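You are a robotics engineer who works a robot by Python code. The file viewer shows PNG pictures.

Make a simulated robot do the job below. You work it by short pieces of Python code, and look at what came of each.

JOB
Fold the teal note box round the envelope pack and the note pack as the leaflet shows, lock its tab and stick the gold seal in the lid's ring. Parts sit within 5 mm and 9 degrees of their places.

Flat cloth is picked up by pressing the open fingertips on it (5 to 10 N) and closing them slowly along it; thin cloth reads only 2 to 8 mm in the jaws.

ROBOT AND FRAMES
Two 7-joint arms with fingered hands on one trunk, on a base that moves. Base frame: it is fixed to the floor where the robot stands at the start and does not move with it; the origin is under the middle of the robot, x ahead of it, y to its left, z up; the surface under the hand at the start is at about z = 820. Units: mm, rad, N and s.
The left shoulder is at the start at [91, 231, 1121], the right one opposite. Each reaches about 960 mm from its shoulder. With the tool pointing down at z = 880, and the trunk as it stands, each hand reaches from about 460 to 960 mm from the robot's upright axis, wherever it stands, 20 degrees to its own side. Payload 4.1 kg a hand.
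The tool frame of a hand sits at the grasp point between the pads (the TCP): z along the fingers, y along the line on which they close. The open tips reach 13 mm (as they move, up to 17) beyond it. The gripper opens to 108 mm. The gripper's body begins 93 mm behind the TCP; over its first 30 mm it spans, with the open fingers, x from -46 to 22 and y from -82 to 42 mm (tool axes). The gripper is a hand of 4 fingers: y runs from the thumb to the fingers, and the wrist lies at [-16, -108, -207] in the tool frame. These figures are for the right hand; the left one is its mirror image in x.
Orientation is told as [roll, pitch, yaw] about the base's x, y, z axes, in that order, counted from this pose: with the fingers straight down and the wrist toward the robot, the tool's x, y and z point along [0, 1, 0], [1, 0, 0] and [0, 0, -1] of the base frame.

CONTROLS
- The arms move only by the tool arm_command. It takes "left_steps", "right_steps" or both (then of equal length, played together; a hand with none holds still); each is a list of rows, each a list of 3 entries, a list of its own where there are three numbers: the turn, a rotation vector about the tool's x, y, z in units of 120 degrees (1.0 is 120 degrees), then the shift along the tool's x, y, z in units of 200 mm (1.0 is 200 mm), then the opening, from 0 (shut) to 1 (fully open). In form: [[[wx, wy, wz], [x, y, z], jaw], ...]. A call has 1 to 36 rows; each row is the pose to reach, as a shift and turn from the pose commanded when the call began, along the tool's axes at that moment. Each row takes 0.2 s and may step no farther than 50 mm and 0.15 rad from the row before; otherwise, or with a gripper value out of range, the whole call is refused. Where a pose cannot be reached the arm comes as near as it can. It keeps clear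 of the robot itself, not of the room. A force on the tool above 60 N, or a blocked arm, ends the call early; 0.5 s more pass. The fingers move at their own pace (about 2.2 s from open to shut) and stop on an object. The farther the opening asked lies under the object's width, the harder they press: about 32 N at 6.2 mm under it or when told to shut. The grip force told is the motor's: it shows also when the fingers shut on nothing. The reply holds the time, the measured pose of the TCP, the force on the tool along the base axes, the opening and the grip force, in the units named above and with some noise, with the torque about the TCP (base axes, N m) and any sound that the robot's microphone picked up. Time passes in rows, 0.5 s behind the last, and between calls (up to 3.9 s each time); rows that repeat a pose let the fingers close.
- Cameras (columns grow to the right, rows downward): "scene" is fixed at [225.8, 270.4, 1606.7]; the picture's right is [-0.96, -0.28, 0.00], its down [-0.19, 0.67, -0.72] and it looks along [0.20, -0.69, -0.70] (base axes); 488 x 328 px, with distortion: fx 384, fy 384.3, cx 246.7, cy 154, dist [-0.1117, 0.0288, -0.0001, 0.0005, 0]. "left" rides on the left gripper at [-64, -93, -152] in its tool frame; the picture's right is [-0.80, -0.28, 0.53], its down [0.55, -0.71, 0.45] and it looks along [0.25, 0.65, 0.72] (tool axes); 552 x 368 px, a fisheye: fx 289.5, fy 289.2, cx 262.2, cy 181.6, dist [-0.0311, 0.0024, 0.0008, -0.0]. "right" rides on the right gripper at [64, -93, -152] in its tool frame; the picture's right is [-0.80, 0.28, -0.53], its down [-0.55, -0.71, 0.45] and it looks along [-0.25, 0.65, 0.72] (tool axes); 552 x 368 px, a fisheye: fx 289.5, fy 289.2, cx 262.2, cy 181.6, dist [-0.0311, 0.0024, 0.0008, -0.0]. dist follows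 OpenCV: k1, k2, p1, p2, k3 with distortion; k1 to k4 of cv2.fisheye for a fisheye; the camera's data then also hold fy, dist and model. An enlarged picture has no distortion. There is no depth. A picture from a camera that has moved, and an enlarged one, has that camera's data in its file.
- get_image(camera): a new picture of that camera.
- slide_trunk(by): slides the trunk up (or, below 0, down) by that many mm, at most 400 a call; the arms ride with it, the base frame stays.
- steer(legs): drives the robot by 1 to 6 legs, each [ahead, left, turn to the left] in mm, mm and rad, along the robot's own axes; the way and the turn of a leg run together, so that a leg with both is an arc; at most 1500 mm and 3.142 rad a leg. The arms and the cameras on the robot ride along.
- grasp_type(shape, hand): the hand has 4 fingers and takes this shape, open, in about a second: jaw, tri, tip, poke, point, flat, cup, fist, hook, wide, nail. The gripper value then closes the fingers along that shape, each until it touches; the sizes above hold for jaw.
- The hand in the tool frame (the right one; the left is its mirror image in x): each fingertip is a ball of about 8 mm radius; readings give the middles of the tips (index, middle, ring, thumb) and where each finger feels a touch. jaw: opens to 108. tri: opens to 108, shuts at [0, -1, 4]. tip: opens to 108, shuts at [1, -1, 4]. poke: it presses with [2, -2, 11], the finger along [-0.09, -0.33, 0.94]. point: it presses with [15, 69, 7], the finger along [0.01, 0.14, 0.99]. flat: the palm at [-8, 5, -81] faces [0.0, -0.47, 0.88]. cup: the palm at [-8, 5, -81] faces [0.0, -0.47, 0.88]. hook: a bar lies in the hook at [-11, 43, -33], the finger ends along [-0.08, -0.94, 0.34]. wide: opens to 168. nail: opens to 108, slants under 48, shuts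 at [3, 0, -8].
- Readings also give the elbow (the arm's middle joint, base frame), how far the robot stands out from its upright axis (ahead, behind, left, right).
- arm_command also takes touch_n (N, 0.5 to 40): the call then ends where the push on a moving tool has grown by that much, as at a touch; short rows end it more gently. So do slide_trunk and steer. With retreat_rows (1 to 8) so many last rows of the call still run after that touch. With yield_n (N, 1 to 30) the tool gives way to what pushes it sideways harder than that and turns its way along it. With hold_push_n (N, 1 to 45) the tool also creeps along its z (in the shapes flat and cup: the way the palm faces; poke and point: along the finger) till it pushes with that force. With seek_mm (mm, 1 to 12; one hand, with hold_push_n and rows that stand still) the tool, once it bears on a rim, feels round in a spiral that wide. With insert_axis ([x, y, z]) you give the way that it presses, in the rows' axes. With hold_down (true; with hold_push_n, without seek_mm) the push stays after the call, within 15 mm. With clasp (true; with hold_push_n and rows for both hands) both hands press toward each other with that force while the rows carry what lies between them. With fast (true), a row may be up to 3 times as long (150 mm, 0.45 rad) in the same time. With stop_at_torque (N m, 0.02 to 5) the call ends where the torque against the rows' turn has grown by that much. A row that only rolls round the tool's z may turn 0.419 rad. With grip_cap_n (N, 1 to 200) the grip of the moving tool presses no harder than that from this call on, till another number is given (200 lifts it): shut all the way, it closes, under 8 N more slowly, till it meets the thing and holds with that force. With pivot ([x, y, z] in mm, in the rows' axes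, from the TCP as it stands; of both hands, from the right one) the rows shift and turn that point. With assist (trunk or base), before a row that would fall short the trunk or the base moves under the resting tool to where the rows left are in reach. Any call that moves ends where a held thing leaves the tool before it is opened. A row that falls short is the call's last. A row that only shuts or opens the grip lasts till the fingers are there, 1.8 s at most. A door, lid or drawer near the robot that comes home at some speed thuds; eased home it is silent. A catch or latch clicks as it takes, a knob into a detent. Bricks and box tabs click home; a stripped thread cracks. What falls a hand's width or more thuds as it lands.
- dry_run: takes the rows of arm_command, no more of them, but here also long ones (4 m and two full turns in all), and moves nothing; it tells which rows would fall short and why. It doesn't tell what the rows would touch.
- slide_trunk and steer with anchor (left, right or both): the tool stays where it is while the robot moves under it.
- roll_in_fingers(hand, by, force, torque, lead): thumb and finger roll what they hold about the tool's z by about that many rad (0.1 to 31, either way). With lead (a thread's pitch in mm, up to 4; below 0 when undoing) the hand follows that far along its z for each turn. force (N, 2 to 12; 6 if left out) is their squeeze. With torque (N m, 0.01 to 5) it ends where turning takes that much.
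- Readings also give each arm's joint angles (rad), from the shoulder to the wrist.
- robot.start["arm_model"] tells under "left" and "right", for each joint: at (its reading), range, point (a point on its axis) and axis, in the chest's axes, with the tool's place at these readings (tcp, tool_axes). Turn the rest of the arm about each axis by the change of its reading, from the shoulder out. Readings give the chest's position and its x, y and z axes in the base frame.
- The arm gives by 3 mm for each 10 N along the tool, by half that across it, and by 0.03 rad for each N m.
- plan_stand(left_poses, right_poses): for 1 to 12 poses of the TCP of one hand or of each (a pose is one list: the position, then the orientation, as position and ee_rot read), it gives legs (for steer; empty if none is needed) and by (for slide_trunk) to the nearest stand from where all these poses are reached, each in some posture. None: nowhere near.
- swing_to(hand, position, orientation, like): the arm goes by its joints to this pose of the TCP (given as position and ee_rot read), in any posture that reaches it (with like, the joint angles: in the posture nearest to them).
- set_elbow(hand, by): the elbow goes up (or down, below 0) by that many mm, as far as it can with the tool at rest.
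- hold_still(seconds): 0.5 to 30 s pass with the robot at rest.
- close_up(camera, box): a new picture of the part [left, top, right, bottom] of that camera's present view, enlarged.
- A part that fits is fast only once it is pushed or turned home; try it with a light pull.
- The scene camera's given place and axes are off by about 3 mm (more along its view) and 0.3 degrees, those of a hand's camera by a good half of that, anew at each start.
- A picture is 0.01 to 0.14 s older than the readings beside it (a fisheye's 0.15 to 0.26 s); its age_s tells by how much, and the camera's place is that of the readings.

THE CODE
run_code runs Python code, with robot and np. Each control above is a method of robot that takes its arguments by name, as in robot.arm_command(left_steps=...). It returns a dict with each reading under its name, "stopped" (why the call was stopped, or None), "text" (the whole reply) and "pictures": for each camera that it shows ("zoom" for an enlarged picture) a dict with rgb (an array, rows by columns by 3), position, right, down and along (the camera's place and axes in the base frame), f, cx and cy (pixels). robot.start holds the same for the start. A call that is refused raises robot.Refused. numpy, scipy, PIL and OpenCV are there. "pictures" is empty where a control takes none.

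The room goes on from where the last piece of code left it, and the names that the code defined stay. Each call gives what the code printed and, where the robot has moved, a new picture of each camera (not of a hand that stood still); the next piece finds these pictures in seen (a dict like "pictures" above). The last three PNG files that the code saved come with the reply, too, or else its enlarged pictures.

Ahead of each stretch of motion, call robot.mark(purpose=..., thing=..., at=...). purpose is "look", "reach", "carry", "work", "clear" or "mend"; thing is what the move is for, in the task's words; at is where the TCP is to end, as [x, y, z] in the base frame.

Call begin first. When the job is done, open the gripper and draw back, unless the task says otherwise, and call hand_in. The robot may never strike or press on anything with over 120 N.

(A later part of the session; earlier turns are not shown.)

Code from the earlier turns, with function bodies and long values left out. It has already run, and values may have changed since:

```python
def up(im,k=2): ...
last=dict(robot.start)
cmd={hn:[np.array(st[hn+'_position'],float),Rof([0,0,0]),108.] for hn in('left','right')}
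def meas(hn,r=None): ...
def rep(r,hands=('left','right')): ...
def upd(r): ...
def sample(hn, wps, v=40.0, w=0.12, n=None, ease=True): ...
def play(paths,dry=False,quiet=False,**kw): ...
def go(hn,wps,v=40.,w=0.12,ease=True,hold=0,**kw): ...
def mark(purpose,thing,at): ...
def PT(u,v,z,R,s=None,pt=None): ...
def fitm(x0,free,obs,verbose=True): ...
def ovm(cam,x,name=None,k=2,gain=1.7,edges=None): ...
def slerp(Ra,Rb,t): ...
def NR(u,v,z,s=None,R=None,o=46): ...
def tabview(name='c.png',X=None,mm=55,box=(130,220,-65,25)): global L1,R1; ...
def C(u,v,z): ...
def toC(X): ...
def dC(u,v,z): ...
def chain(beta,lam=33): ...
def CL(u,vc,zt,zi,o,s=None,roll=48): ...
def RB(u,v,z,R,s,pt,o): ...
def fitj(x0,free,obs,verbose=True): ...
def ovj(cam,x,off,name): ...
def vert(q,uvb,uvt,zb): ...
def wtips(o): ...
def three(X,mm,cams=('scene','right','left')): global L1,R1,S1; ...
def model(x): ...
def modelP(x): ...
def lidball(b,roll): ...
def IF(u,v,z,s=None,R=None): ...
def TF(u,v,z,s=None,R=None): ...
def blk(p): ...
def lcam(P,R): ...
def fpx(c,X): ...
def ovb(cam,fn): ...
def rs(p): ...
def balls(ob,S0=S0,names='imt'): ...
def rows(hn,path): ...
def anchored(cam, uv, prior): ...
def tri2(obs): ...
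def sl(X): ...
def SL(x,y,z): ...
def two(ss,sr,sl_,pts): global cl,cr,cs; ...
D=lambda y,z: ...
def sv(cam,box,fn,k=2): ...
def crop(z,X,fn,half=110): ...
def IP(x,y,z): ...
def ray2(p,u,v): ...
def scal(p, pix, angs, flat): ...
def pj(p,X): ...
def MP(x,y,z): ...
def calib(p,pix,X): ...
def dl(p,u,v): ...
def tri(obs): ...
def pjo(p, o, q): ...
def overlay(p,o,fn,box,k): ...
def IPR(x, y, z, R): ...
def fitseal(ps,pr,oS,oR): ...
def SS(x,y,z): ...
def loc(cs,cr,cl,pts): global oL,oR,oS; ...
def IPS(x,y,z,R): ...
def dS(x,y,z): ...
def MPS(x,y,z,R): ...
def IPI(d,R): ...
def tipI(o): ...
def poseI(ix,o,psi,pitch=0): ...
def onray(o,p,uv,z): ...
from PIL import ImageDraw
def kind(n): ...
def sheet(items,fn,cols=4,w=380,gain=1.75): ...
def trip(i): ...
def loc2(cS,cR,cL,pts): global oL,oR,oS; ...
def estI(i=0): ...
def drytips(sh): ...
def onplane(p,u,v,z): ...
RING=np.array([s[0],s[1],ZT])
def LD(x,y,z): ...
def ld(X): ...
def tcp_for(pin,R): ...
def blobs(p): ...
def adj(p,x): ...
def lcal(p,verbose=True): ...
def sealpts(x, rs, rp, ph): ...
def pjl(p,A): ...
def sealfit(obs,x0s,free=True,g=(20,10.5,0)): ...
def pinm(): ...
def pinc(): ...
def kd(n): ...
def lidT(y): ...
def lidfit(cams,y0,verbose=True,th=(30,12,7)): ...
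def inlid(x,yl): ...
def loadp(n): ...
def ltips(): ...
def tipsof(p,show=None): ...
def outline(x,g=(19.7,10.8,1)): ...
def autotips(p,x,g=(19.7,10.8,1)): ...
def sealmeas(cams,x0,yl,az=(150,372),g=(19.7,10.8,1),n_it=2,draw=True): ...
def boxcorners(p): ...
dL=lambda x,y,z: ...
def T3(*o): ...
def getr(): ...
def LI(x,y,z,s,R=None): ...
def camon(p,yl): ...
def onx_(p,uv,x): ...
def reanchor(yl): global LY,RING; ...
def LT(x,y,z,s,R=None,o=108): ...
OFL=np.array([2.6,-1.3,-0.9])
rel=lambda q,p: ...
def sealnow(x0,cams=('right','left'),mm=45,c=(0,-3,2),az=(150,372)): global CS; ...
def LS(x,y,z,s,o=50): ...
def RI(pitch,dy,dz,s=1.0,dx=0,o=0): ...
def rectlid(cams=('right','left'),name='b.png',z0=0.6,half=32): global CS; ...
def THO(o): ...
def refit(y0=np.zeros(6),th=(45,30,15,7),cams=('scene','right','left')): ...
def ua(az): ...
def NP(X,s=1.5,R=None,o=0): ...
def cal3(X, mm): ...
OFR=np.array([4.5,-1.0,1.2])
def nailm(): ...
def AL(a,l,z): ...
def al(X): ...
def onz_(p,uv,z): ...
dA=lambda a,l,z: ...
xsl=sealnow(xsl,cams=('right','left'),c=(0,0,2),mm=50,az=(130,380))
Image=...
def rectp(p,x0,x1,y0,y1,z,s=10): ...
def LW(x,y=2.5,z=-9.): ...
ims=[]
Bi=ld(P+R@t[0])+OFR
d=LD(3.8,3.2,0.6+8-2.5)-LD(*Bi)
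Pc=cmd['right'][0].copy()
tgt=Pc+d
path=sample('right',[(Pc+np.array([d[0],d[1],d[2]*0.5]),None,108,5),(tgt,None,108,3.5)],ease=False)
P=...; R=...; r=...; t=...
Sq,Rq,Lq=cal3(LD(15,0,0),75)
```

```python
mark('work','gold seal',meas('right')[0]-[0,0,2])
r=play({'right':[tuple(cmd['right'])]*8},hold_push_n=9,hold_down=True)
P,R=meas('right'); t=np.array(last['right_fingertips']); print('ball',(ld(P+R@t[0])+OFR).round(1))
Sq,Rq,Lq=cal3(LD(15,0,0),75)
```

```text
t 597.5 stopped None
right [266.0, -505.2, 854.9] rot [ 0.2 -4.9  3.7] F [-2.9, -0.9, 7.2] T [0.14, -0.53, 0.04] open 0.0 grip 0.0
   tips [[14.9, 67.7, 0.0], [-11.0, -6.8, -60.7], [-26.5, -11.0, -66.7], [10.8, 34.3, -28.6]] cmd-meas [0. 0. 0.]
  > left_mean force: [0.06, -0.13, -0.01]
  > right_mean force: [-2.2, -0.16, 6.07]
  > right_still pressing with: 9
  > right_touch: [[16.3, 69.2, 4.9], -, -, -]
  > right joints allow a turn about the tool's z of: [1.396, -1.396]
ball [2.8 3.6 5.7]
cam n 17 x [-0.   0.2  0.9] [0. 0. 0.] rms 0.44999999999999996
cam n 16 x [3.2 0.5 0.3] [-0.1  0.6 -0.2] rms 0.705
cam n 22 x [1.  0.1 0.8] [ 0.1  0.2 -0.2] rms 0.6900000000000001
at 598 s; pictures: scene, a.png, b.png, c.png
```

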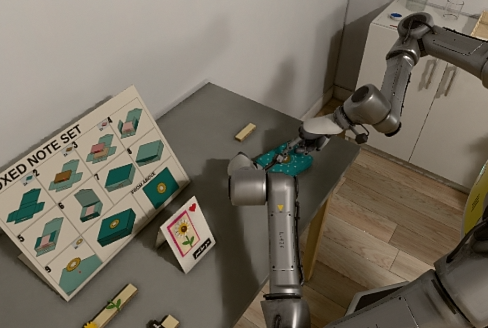

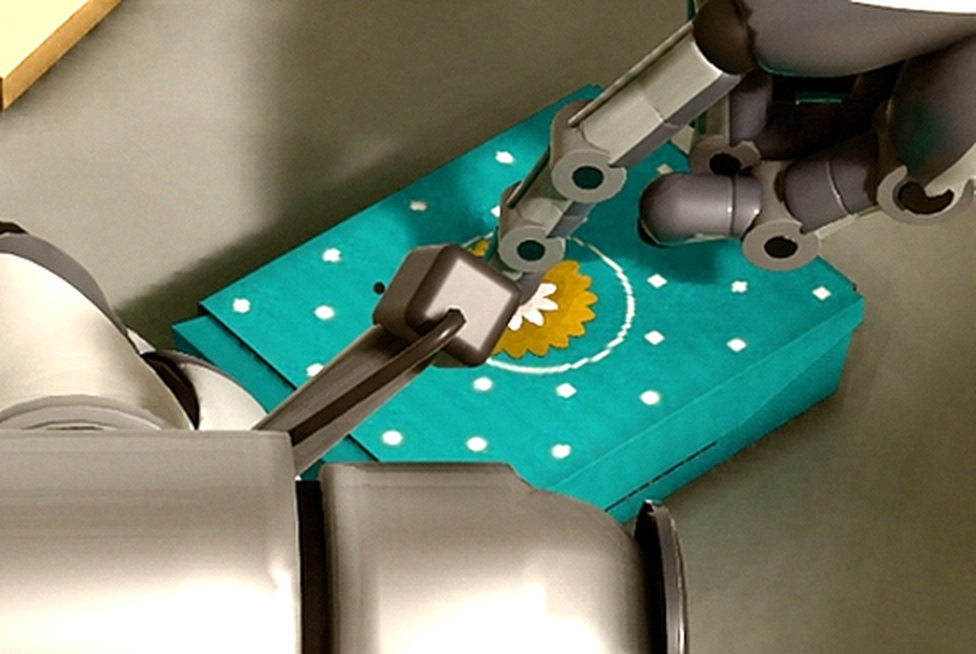

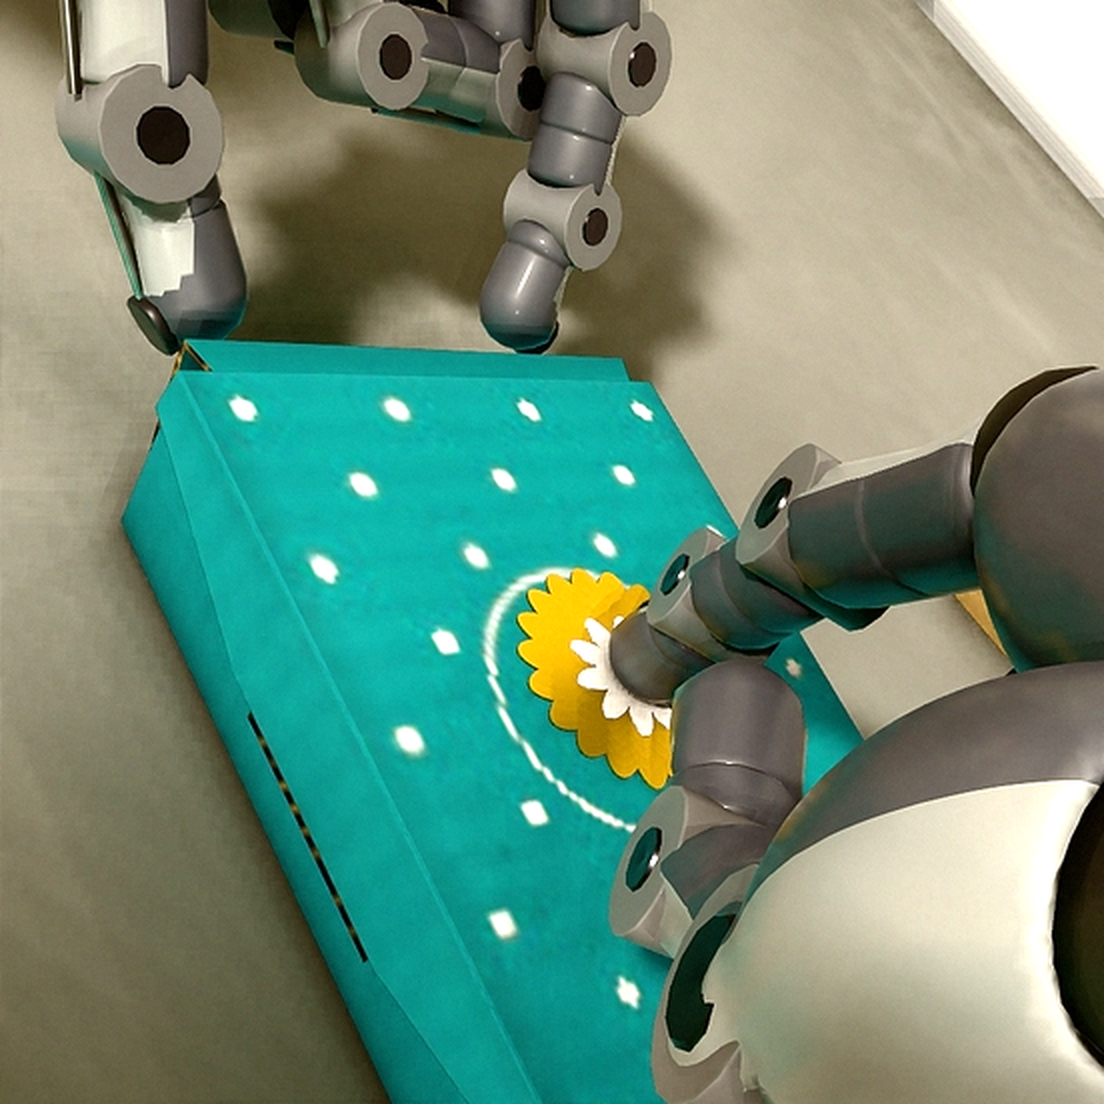

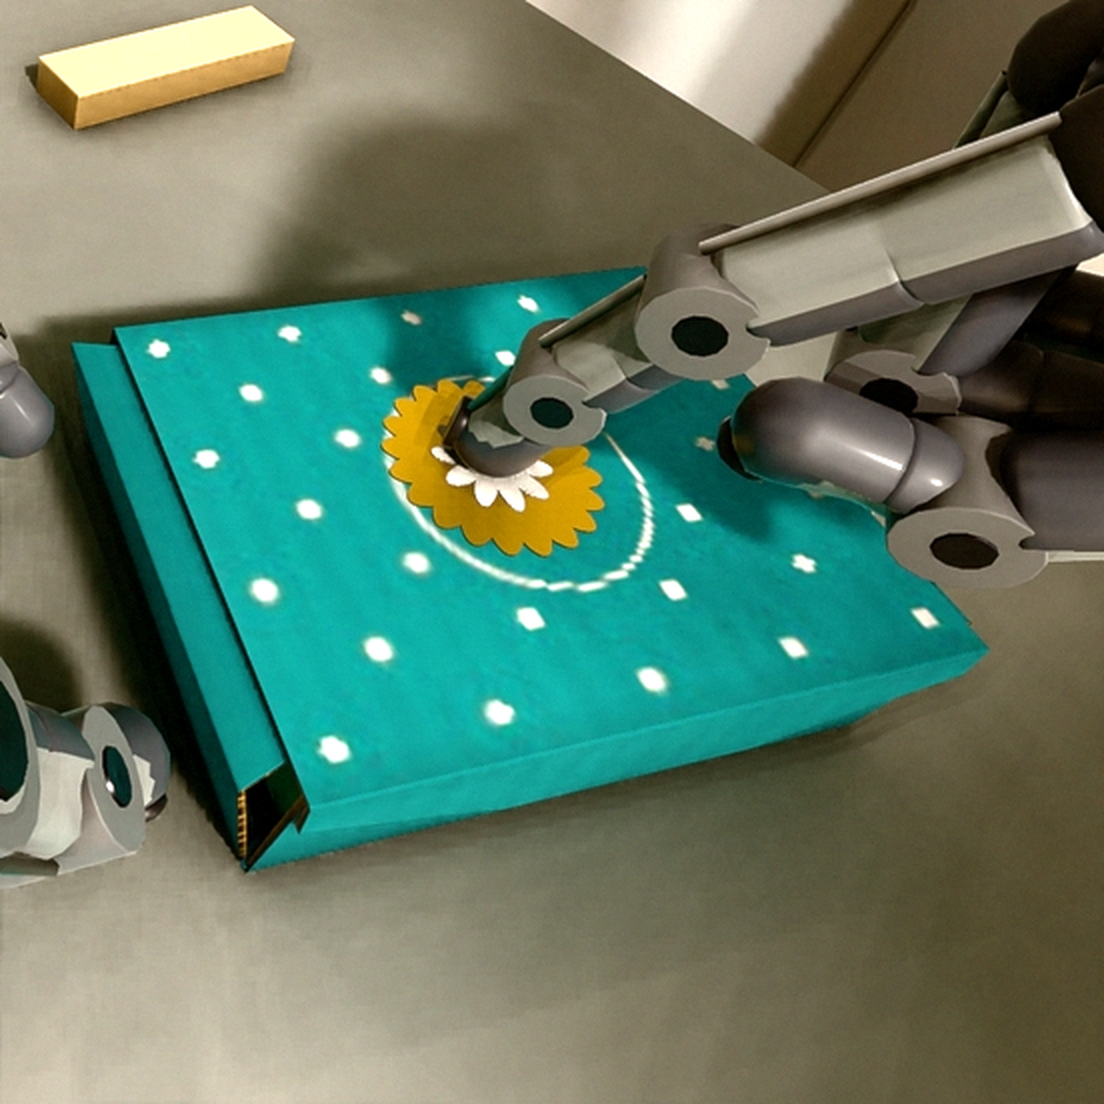

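```python
Pl=cmd['left'][0].copy(); tgt=Pl+(LD(-14,0,0)-RING)
mark('work','side wall of the teal note box',tgt)
r=go('left',[(tgt,None,50,2.5)],ease=False,touch_n=4)
rep(r,('right',)); print([x+OFL for x in ltips()])
Sq,Rq,Lq=cal3(LD(55,0,-10),60)
```

```text
t 599.5 stopped stopped in row 6 (left hand): the force on the tool changed by as much as was asked; the commanded pose now lies on the row's line, as far along as the tool got
left [372.1, -427.7, 852.7] rot [-39.6  -0.9 -33.8] F [0.4, 1.2, -1.1] T [-0.01, -0.02, -0.04] open 50.0 grip 0.0
   tips [[-0.4, 33.8, 3.7], [10.2, -3.7, -51.0], [26.8, -7.7, -59.9], [2.5, -32.9, 3.4]] cmd-meas [0. 0. 0.]
  > left_touch: [-, -, -, [-0.7, -37.0, 12.8]]
  > right_still pressing with: 9
  > right_touch: [[15.7, 67.8, 4.5], -, -, -]
  > left joints allow a turn about the tool's z of: [3.665, -2.094]
  > stopped in row 6 (left hand): the force on the tool changed by as much as was asked; the commanded pose now lies on the row's line, as far along as the tool got
t 599.5 stopped stopped in row 6 (left hand): the force on the tool changed by as much as was asked; the commanded pose now lies on the row's line, as far along as the tool got
right [266.4, -505.3, 855.0] rot [ 0.1 -4.9  3.5] F [-2.7, -0.9, 9.9] T [0.17, -0.58, -0.01] open 0.0 grip 0.0
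   tips [[14.9, 67.7, 0.0], [-11.0, -6.8, -60.7], [-26.5, -11.0, -66.7], [10.8, 34.3, -28.6]] cmd-meas [-0.4  0.1 -0.1]
  > left_touch: [-, -, -, [-0.7, -37.0, 12.8]]
  > right_still pressing with: 9
  > right_touch: [[15.7, 67.8, 4.5], -, -, -]
  > left joints allow a turn about the tool's z of: [3.665, -2.094]
  > stopped in row 6 (left hand): the force on the tool changed by as much as was asked; the commanded pose now lies on the row's line, as far along as the tool got
[array([70. , 35.2, -6.6]), array([ 70. , -31.5,  -9.2])]
cam n 14 x [0.5 0.6 0.8] [ 0.   0.  -0.1] rms 0.48
cam n 16 x [ 2.7  0.8 -0.5] [-0.   0.5 -0.3] rms 0.675
cam n 23 x [ 1.  -0.3 -0.2] [ 0.   0.1 -0.2] rms 1.0499999999999998
at 600 s; pictures: scene, left, a.png, b.png, c.png
```

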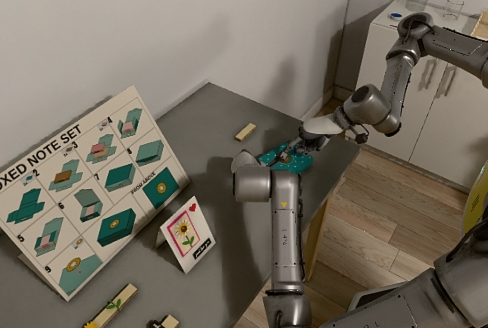

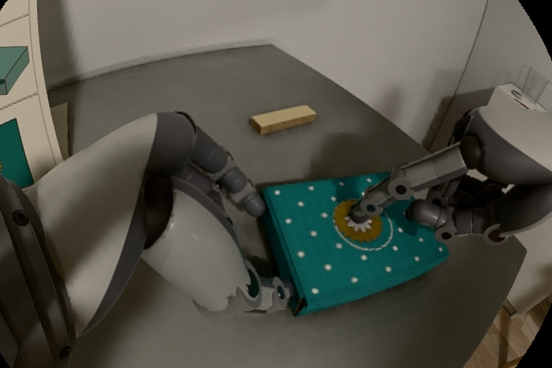

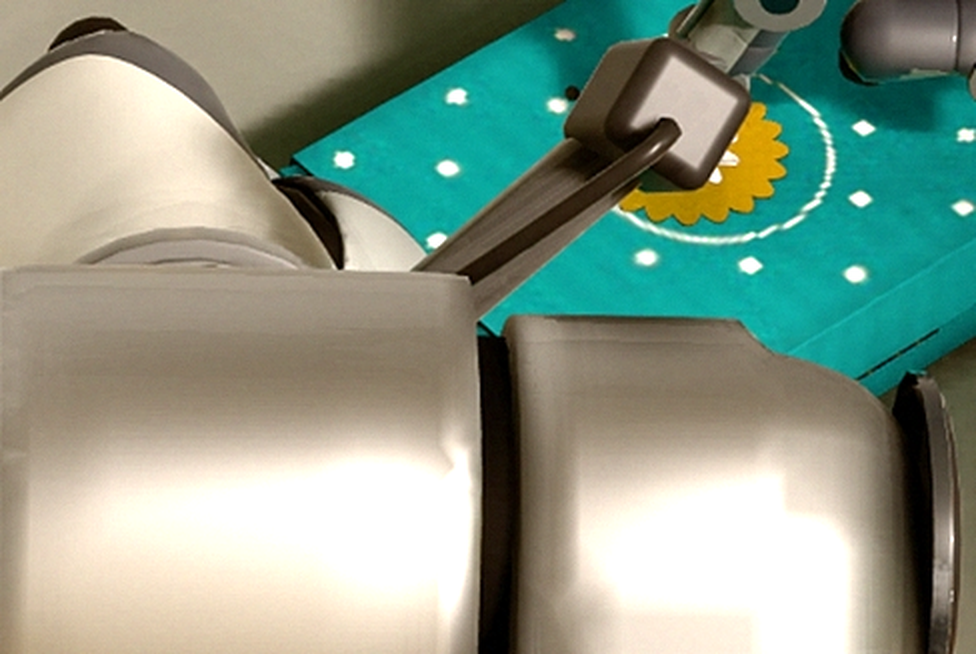

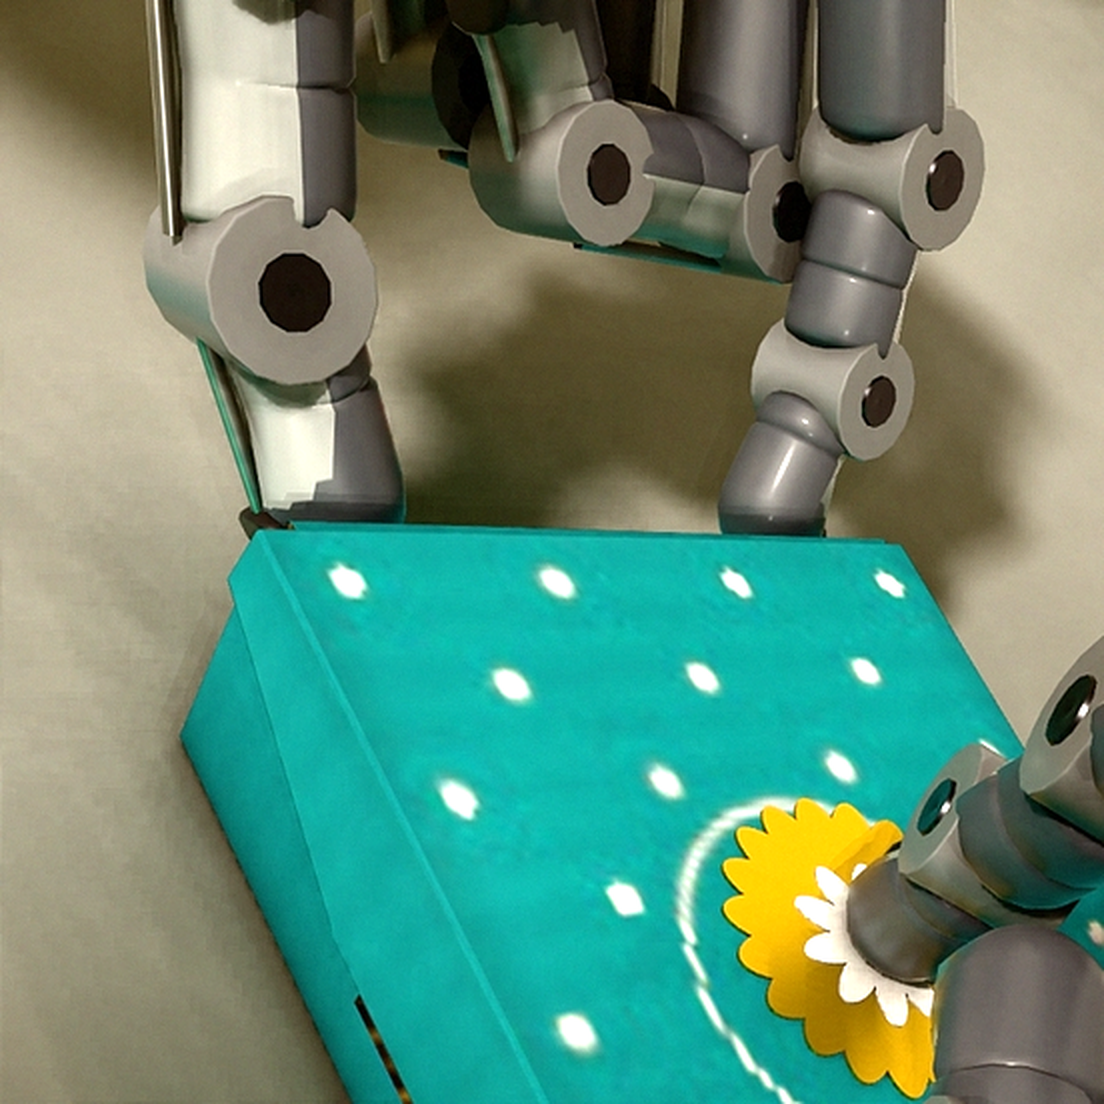

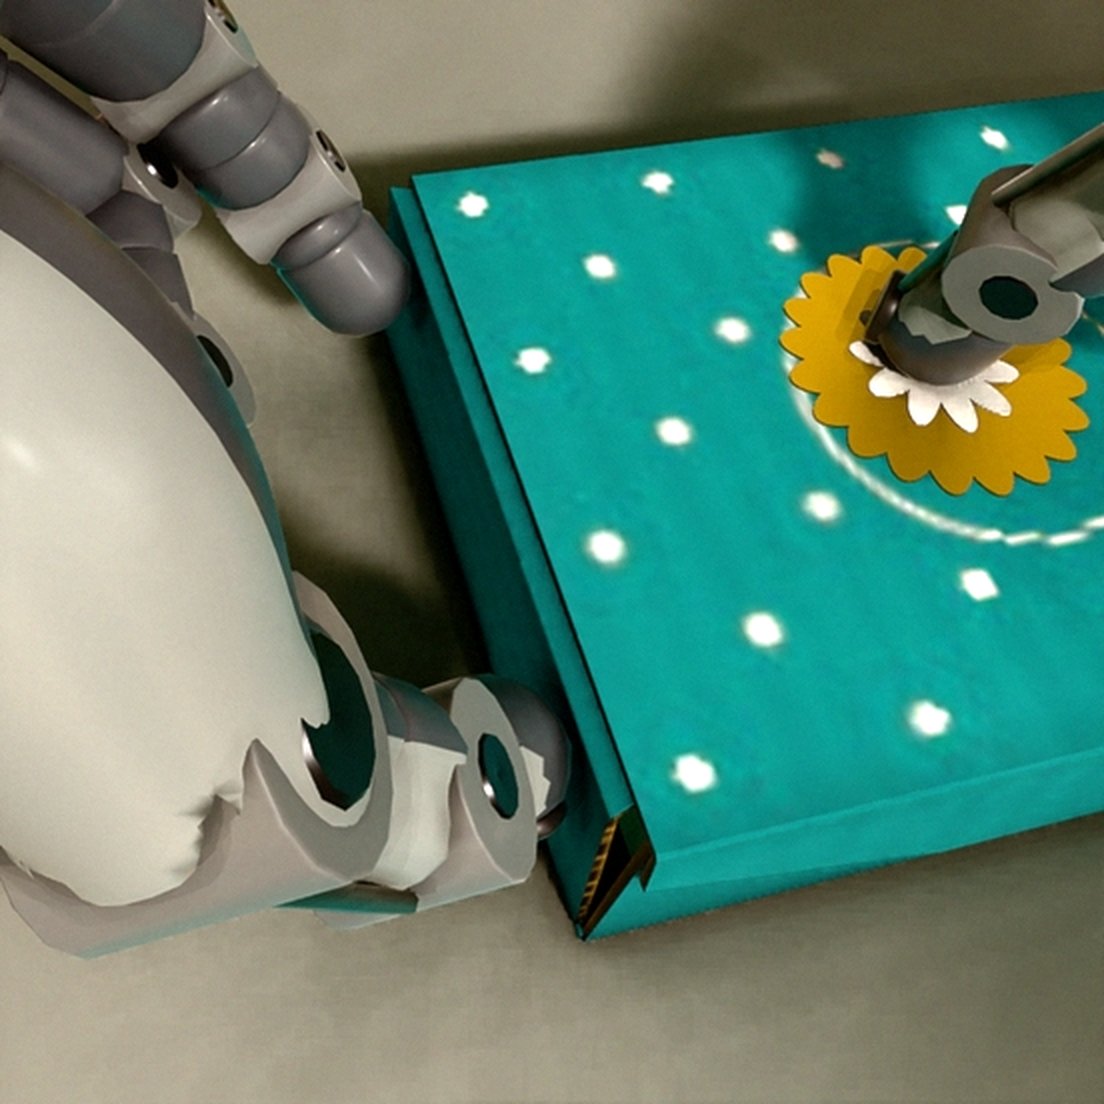

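```python
print('wall top back',T3((Rq,(884,540)),(Lq,(391,187))),'front',T3((Rq,(293,521)),(Lq,(613,817))))
print('lid corners',T3((Rq,(903,545)),(Lq,(413,176))),T3((Rq,(261,530)),(Lq,(655,853))))
print('foot',T3((Rq,(181,738)),(Lq,(584,939))))
def onzl(p,uv,z):
    o,d=ray2(p,*uv); t=(RING[2]+z-o[2])/d[2]; return ld(o+t*d).round(1)
print('wall foot front',onzl(Lq,(578,925),-36),onzl(Lq,(584,939),-36))
print('wall foot along',onzl(Lq,(540,835),-36),onzl(Lq,(490,672),-36),onzl(Lq,(388,345),-36))
```

```text
wall top back (array([64.5, 47.6, -2.4]), np.float64(0.0)) front (array([ 64.1, -41.6,  -1.6]), np.float64(0.2))
lid corners (array([61.6, 47.3, -0.1]), np.float64(0.1)) (array([ 61.7, -46.5,  -0.4]), np.float64(0.0))
foot (array([ 61.7, -43.4, -34.5]), np.float64(0.1))
wall foot front [ 61.5 -41.4 -36. ] [ 61.3 -43.  -36. ]
wall foot along [ 62.6 -30.6 -36. ] [ 62.5  -9.2 -36. ] [ 62.4  45.3 -36. ]
at 600 s; pictures: none, as the robot has not moved
```

```python
Pl=cmd['left'][0].copy(); tgt=Pl+(LD(-5,0,0)-RING)
mark('work','side wall of the teal note box',tgt)
r=go('left',[(tgt,None,50,1.2)],ease=False,touch_n=3.5)
rep(r,('right',)); print([x+OFL for x in ltips()])
Sq,Rq,Lq=cal3(LD(55,0,-10),60)
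```

```text
t 600.7 stopped stopped in row 3 (left hand): the force on the tool changed by as much as was asked; the commanded pose now lies on the row's line, as far along as the tool got
left [372.0, -427.6, 852.5] rot [-39.6  -0.9 -33.8] F [0.6, 0.2, 0.2] T [-0.05, -0.01, 0.05] open 50.6 grip 0.0
   tips [[-0.4, 33.8, 3.7], [10.2, -3.7, -51.0], [26.8, -7.7, -59.9], [2.5, -32.9, 3.4]] cmd-meas [0. 0. 0.]
  > right_still pressing with: 9
  > right_touch: [[17.0, 69.1, 4.6], -, -, -]
  > left joints allow a turn about the tool's z of: [3.665, -2.094]
  > stopped in row 3 (left hand): the force on the tool changed by as much as was asked; the commanded pose now lies on the row's line, as far along as the tool got
t 600.7 stopped stopped in row 3 (left hand): the force on the tool changed by as much as was asked; the commanded pose now lies on the row's line, as far along as the tool got
right [266.5, -505.4, 854.9] rot [ 0.1 -4.9  3.5] F [-1.4, -1.1, 8.5] T [0.12, -0.59, -0.03] open 0.0 grip 0.2
   tips [[14.9, 67.7, 0.0], [-11.0, -6.8, -60.7], [-26.5, -11.0, -66.7], [10.8, 34.3, -28.6]] cmd-meas [-0.5  0.2  0. ]
  > right_still pressing with: 9
  > right_touch: [[17.0, 69.1, 4.6], -, -, -]
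  > left joints allow a turn about the tool's z of: [3.665, -2.094]
  > stopped in row 3 (left hand): the force on the tool changed by as much as was asked; the commanded pose now lies on the row's line, as far along as the tool got
[array([70.1, 35.1, -6.8]), array([ 70. , -31.6,  -9.4])]
cam n 14 x [0.6 0.7 0.8] [ 0.  -0.  -0.1] rms 0.48
cam n 16 x [ 2.7  0.9 -0.4] [-0.   0.5 -0.4] rms 0.6900000000000001
cam n 23 x [ 1.6 -0.   0.3] [-0.   0.1 -0.3] rms 1.1400000000000001
at 601 s; pictures: scene, a.png, b.png, c.png
```

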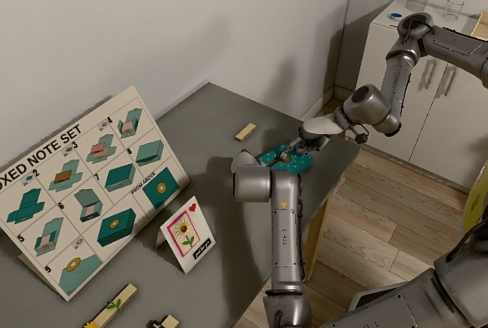

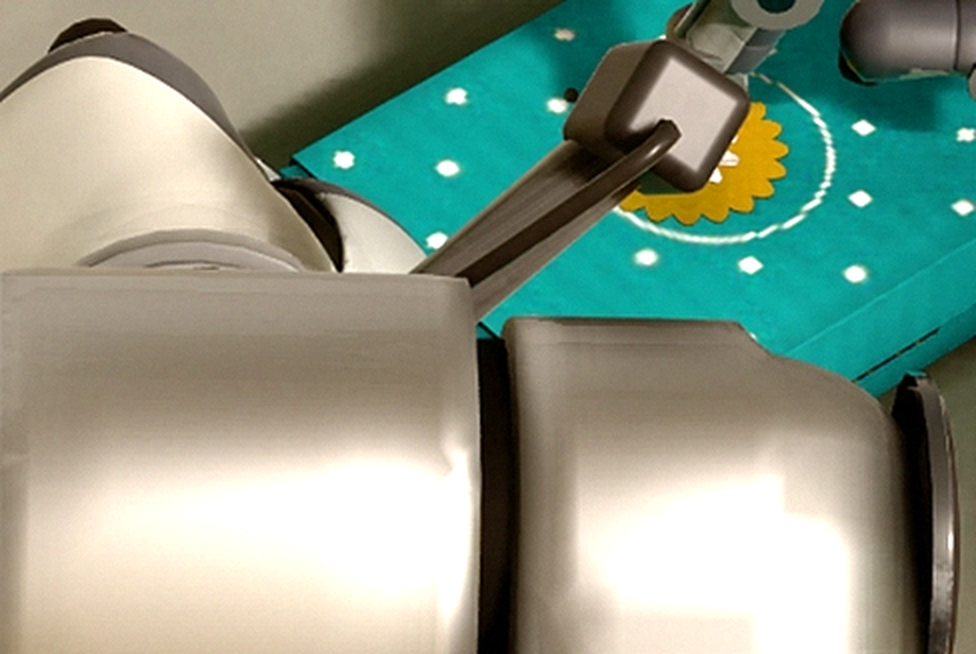

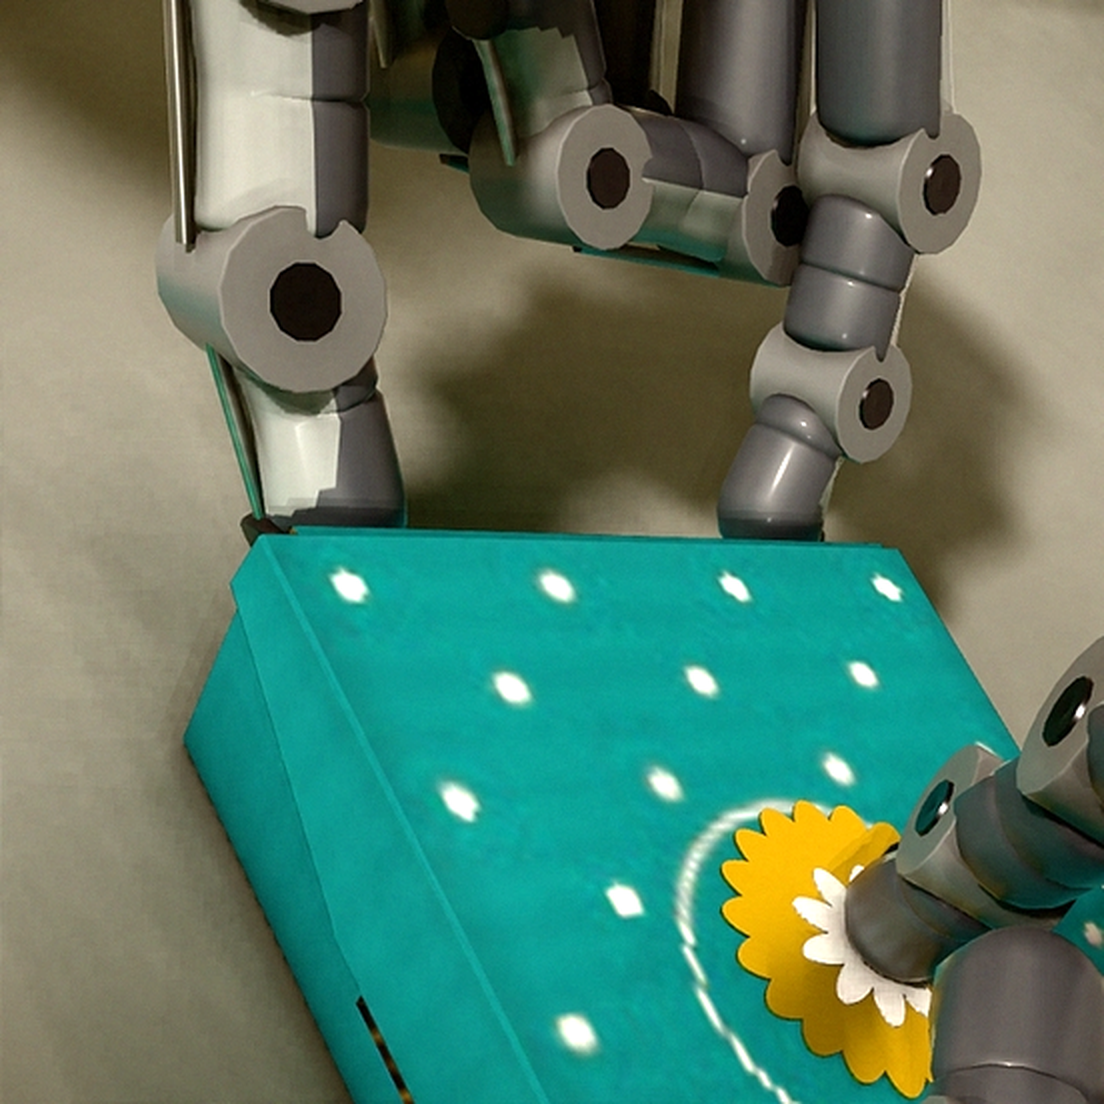

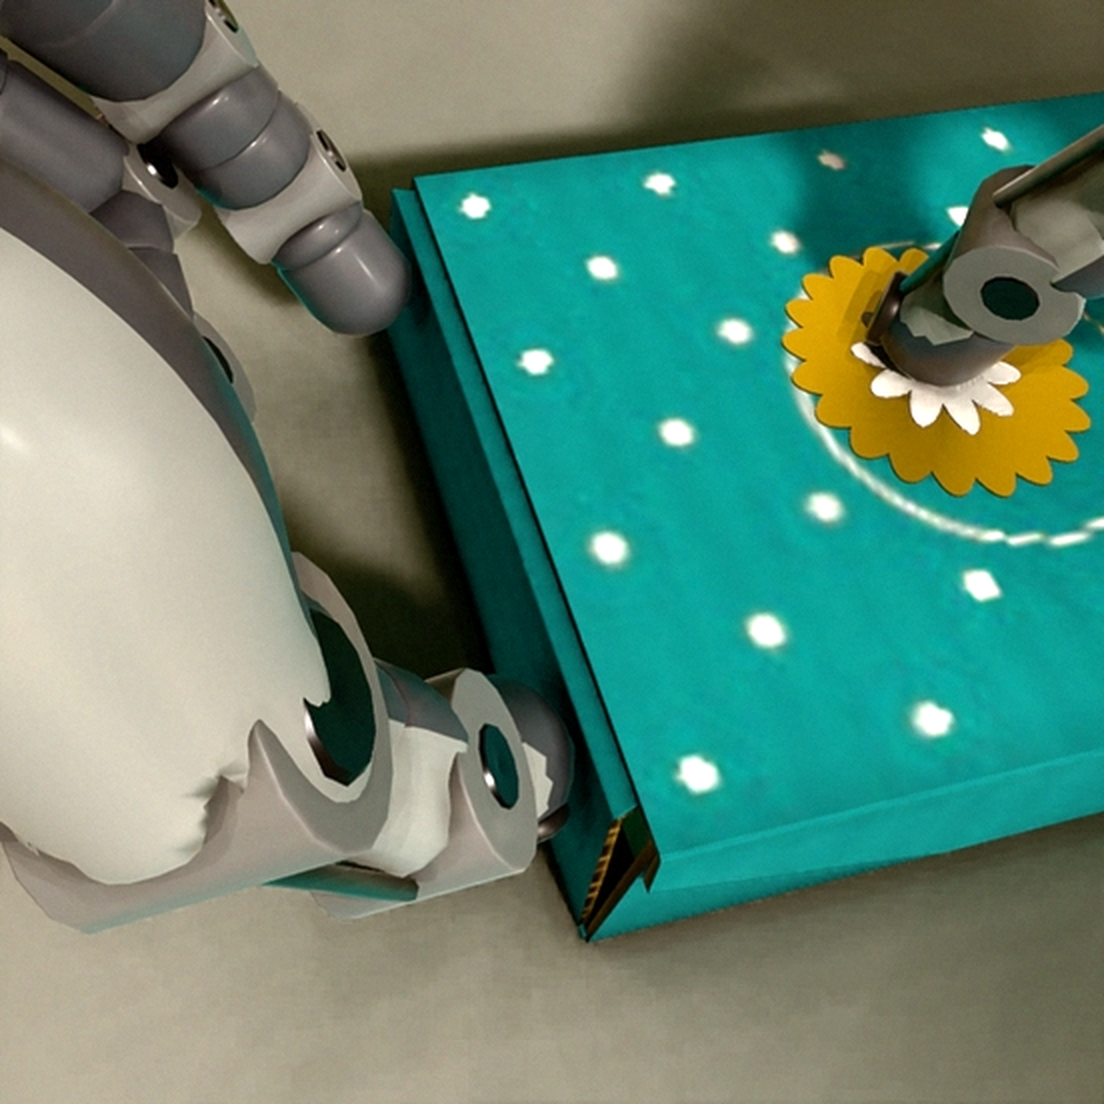

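```python
Pc=cmd['right'][0].copy(); tgt=Pc+np.array([-1.,0,16])
mark('work','gold seal',tgt)
r=go('right',[(Pc+np.array([-.3,0,4]),None,108,2.5),(tgt,None,108,6)],ease=False)
rep(r,('left',))
cmd['right']=[meas('right')[0],meas('right')[1],108.]
P,R=meas('right'); t=np.array(last['right_fingertips']); print('ball',(ld(P+R@t[0])+OFR).round(1))
refit()
Sq,Rq,Lq=cal3(LD(30,0,-5),60)
```

```text
t 601.9 stopped None
right [265.0, -505.9, 864.5] rot [-0.1 -3.7  3.6] F [-0.5, 0.6, 0.4] T [0.03, 0.02, 0.01] open 103.7 grip 0.1
   tips [[14.9, 66.7, 0.1], [-11.0, -6.8, -60.7], [-26.5, -11.0, -66.7], [10.8, 34.3, -28.6]] cmd-meas [0.  0.7 6.4]
  > right joints allow a turn about the tool's z of: [1.396, -1.222]
t 601.9 stopped None
left [372.1, -428.6, 851.0] rot [-39.6  -0.9 -33.7] F [-0.3, 0.0, -0.2] T [0.0, 0.01, 0.05] open 51.2 grip 0.0
   tips [[-0.4, 33.8, 3.7], [10.2, -3.7, -51.0], [26.8, -7.7, -59.9], [2.5, -32.9, 3.4]] cmd-meas [-0.1  1.   1.5]
  > right joints allow a turn about the tool's z of: [1.396, -1.222]
ball [ 1.   2.7 13.6]
lid [ 0.6 -0.1  0.8 -0.2 -0.2 -0.1] offs [-0.1  0.  -0.   1.2 -0.6 -0.5  0.5 -0.2  1. ] n [16, 16, 25] rms 0.65
RING [ 329.7 -481.6  856.3] LY -35.69180855187886
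cam n 16 x [-0.4  0.8  0.6] [0. 0. 0.] rms 0.54
cam n 15 x [ 1.9  0.2 -0.3] [-0.1  0.3 -0.1] rms 0.66
cam n 24 x [ 0.6 -0.2  0.5] [0.  0.1 0.1] rms 0.705
at 602 s; pictures: scene, right, a.png, b.png, c.png
```

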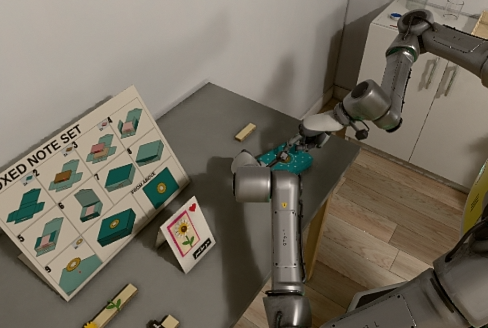

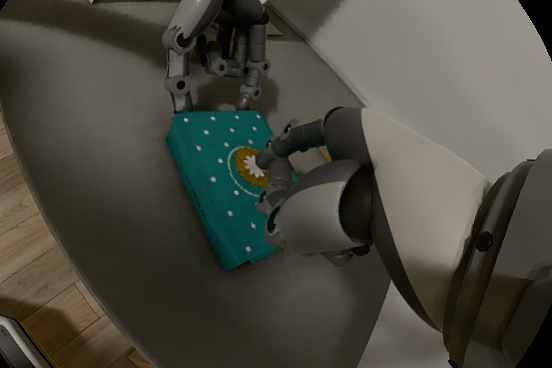

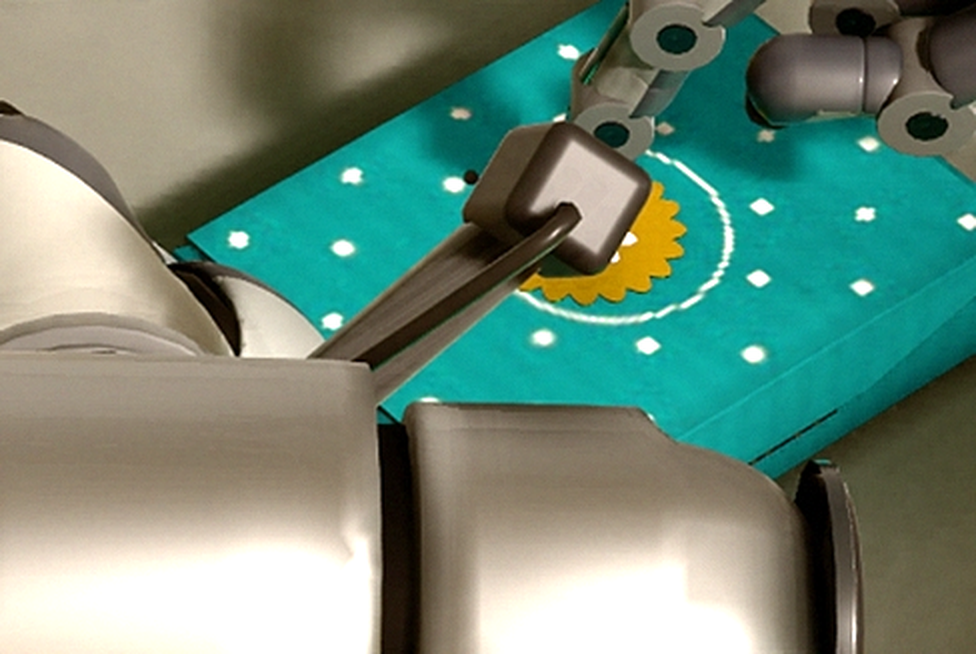

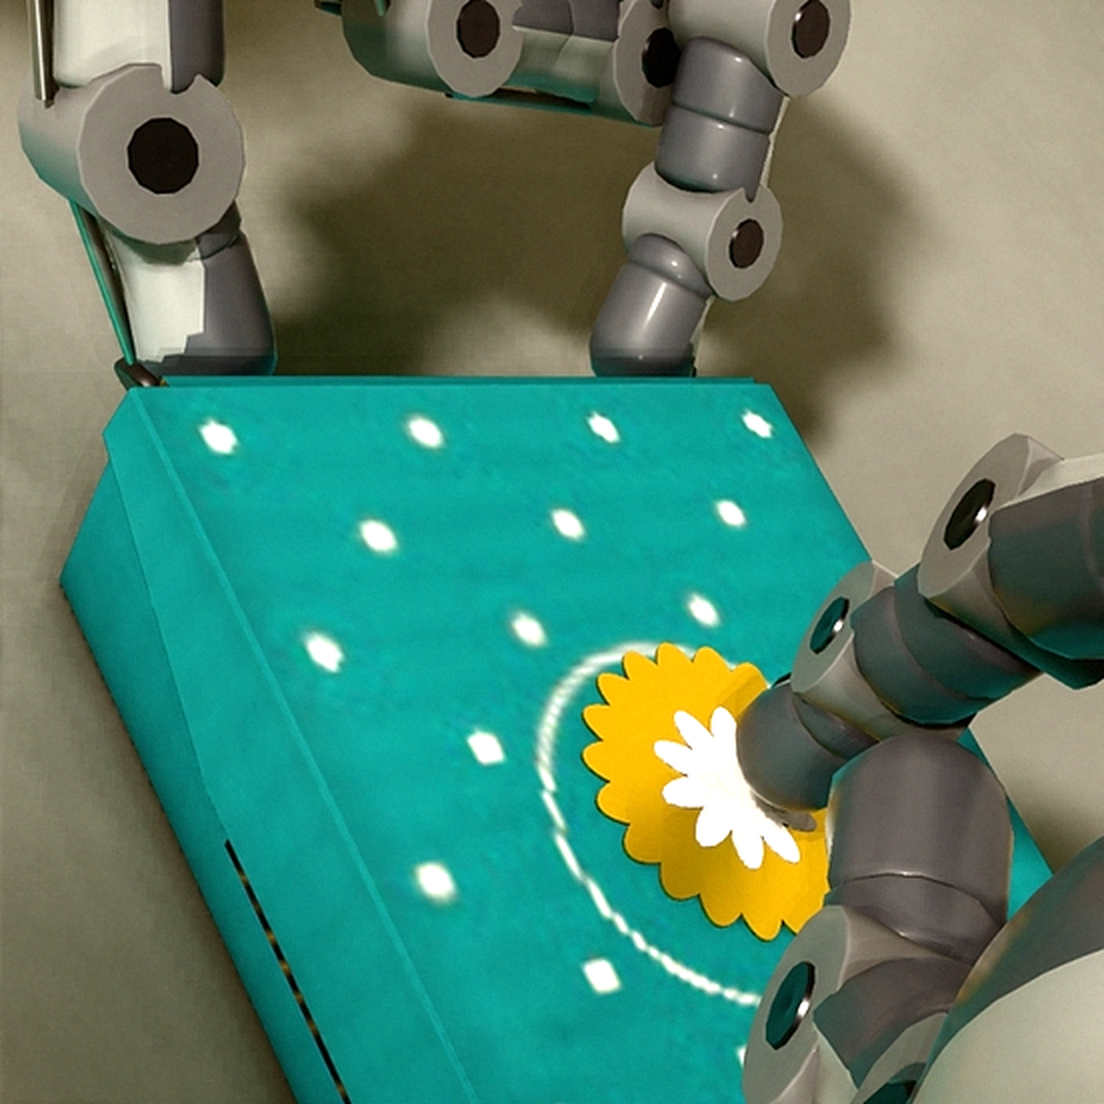

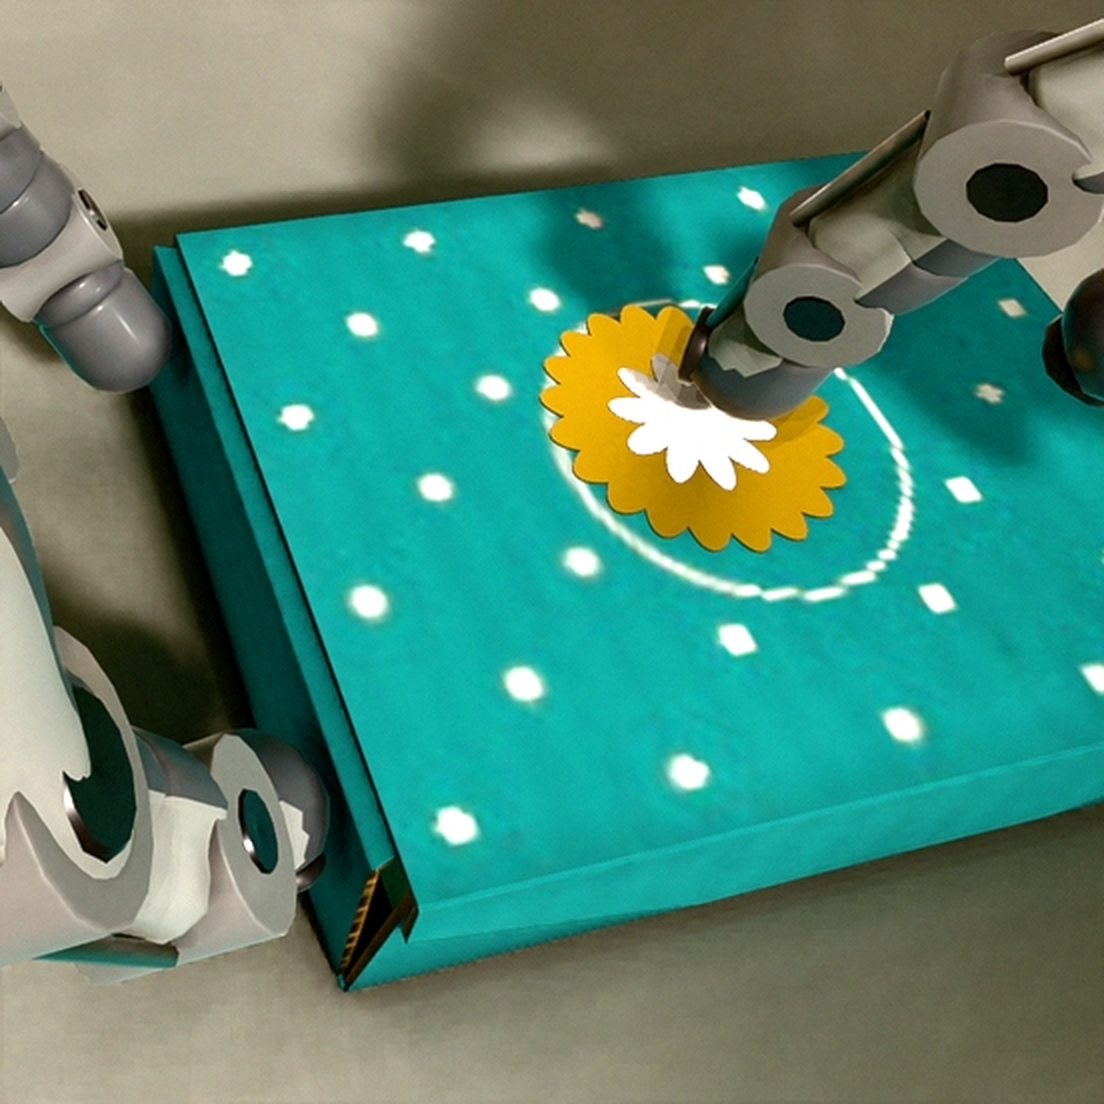

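```python
print('wall top back',T3((Rq,(755,379)),(Lq,(155,246))),'front',T3((Rq,(164,377)),(Lq,(376,869))))
print('lid corners',T3((Rq,(771,384)),(Lq,(176,235))),T3((Rq,(132,388)),(Lq,(419,906))))
x=sealnow(xsl,cams=('right','left'),c=(0,0,2),mm=50,az=(170,400))
three(LD(0,-47,-18),50,cams=('scene','right'))
```

```text
wall top back (array([64.5, 47.7, -2.4]), np.float64(0.1)) front (array([ 64.2, -41.8,  -1.7]), np.float64(0.2))
lid corners (array([61.8, 47.2, -0.2]), np.float64(0.1)) (array([ 61.7, -46.8,  -0.4]), np.float64(0.0))
cam n 13 x [ 2.   0.1 -0.6] [-0.1  0.2 -0.1] rms 0.795
cam n 22 x [ 0.4 -0.2  0.6] [0.1 0.1 0.1] rms 0.795
n [(13, 6), (13, 6)] rms 2.56 centre [3.8 3.1 0.7] in lid: centre,tilt,az,spin (array([3.8, 3.1, 0.7]), np.float64(0.6), 102, np.float64(-15.9))
pinch [-56.6 -38.3   5.9] hub to pinch [-60.3 -41.4   5.3] 73.4
at 602 s; pictures: d.png, a.png, b.png
```

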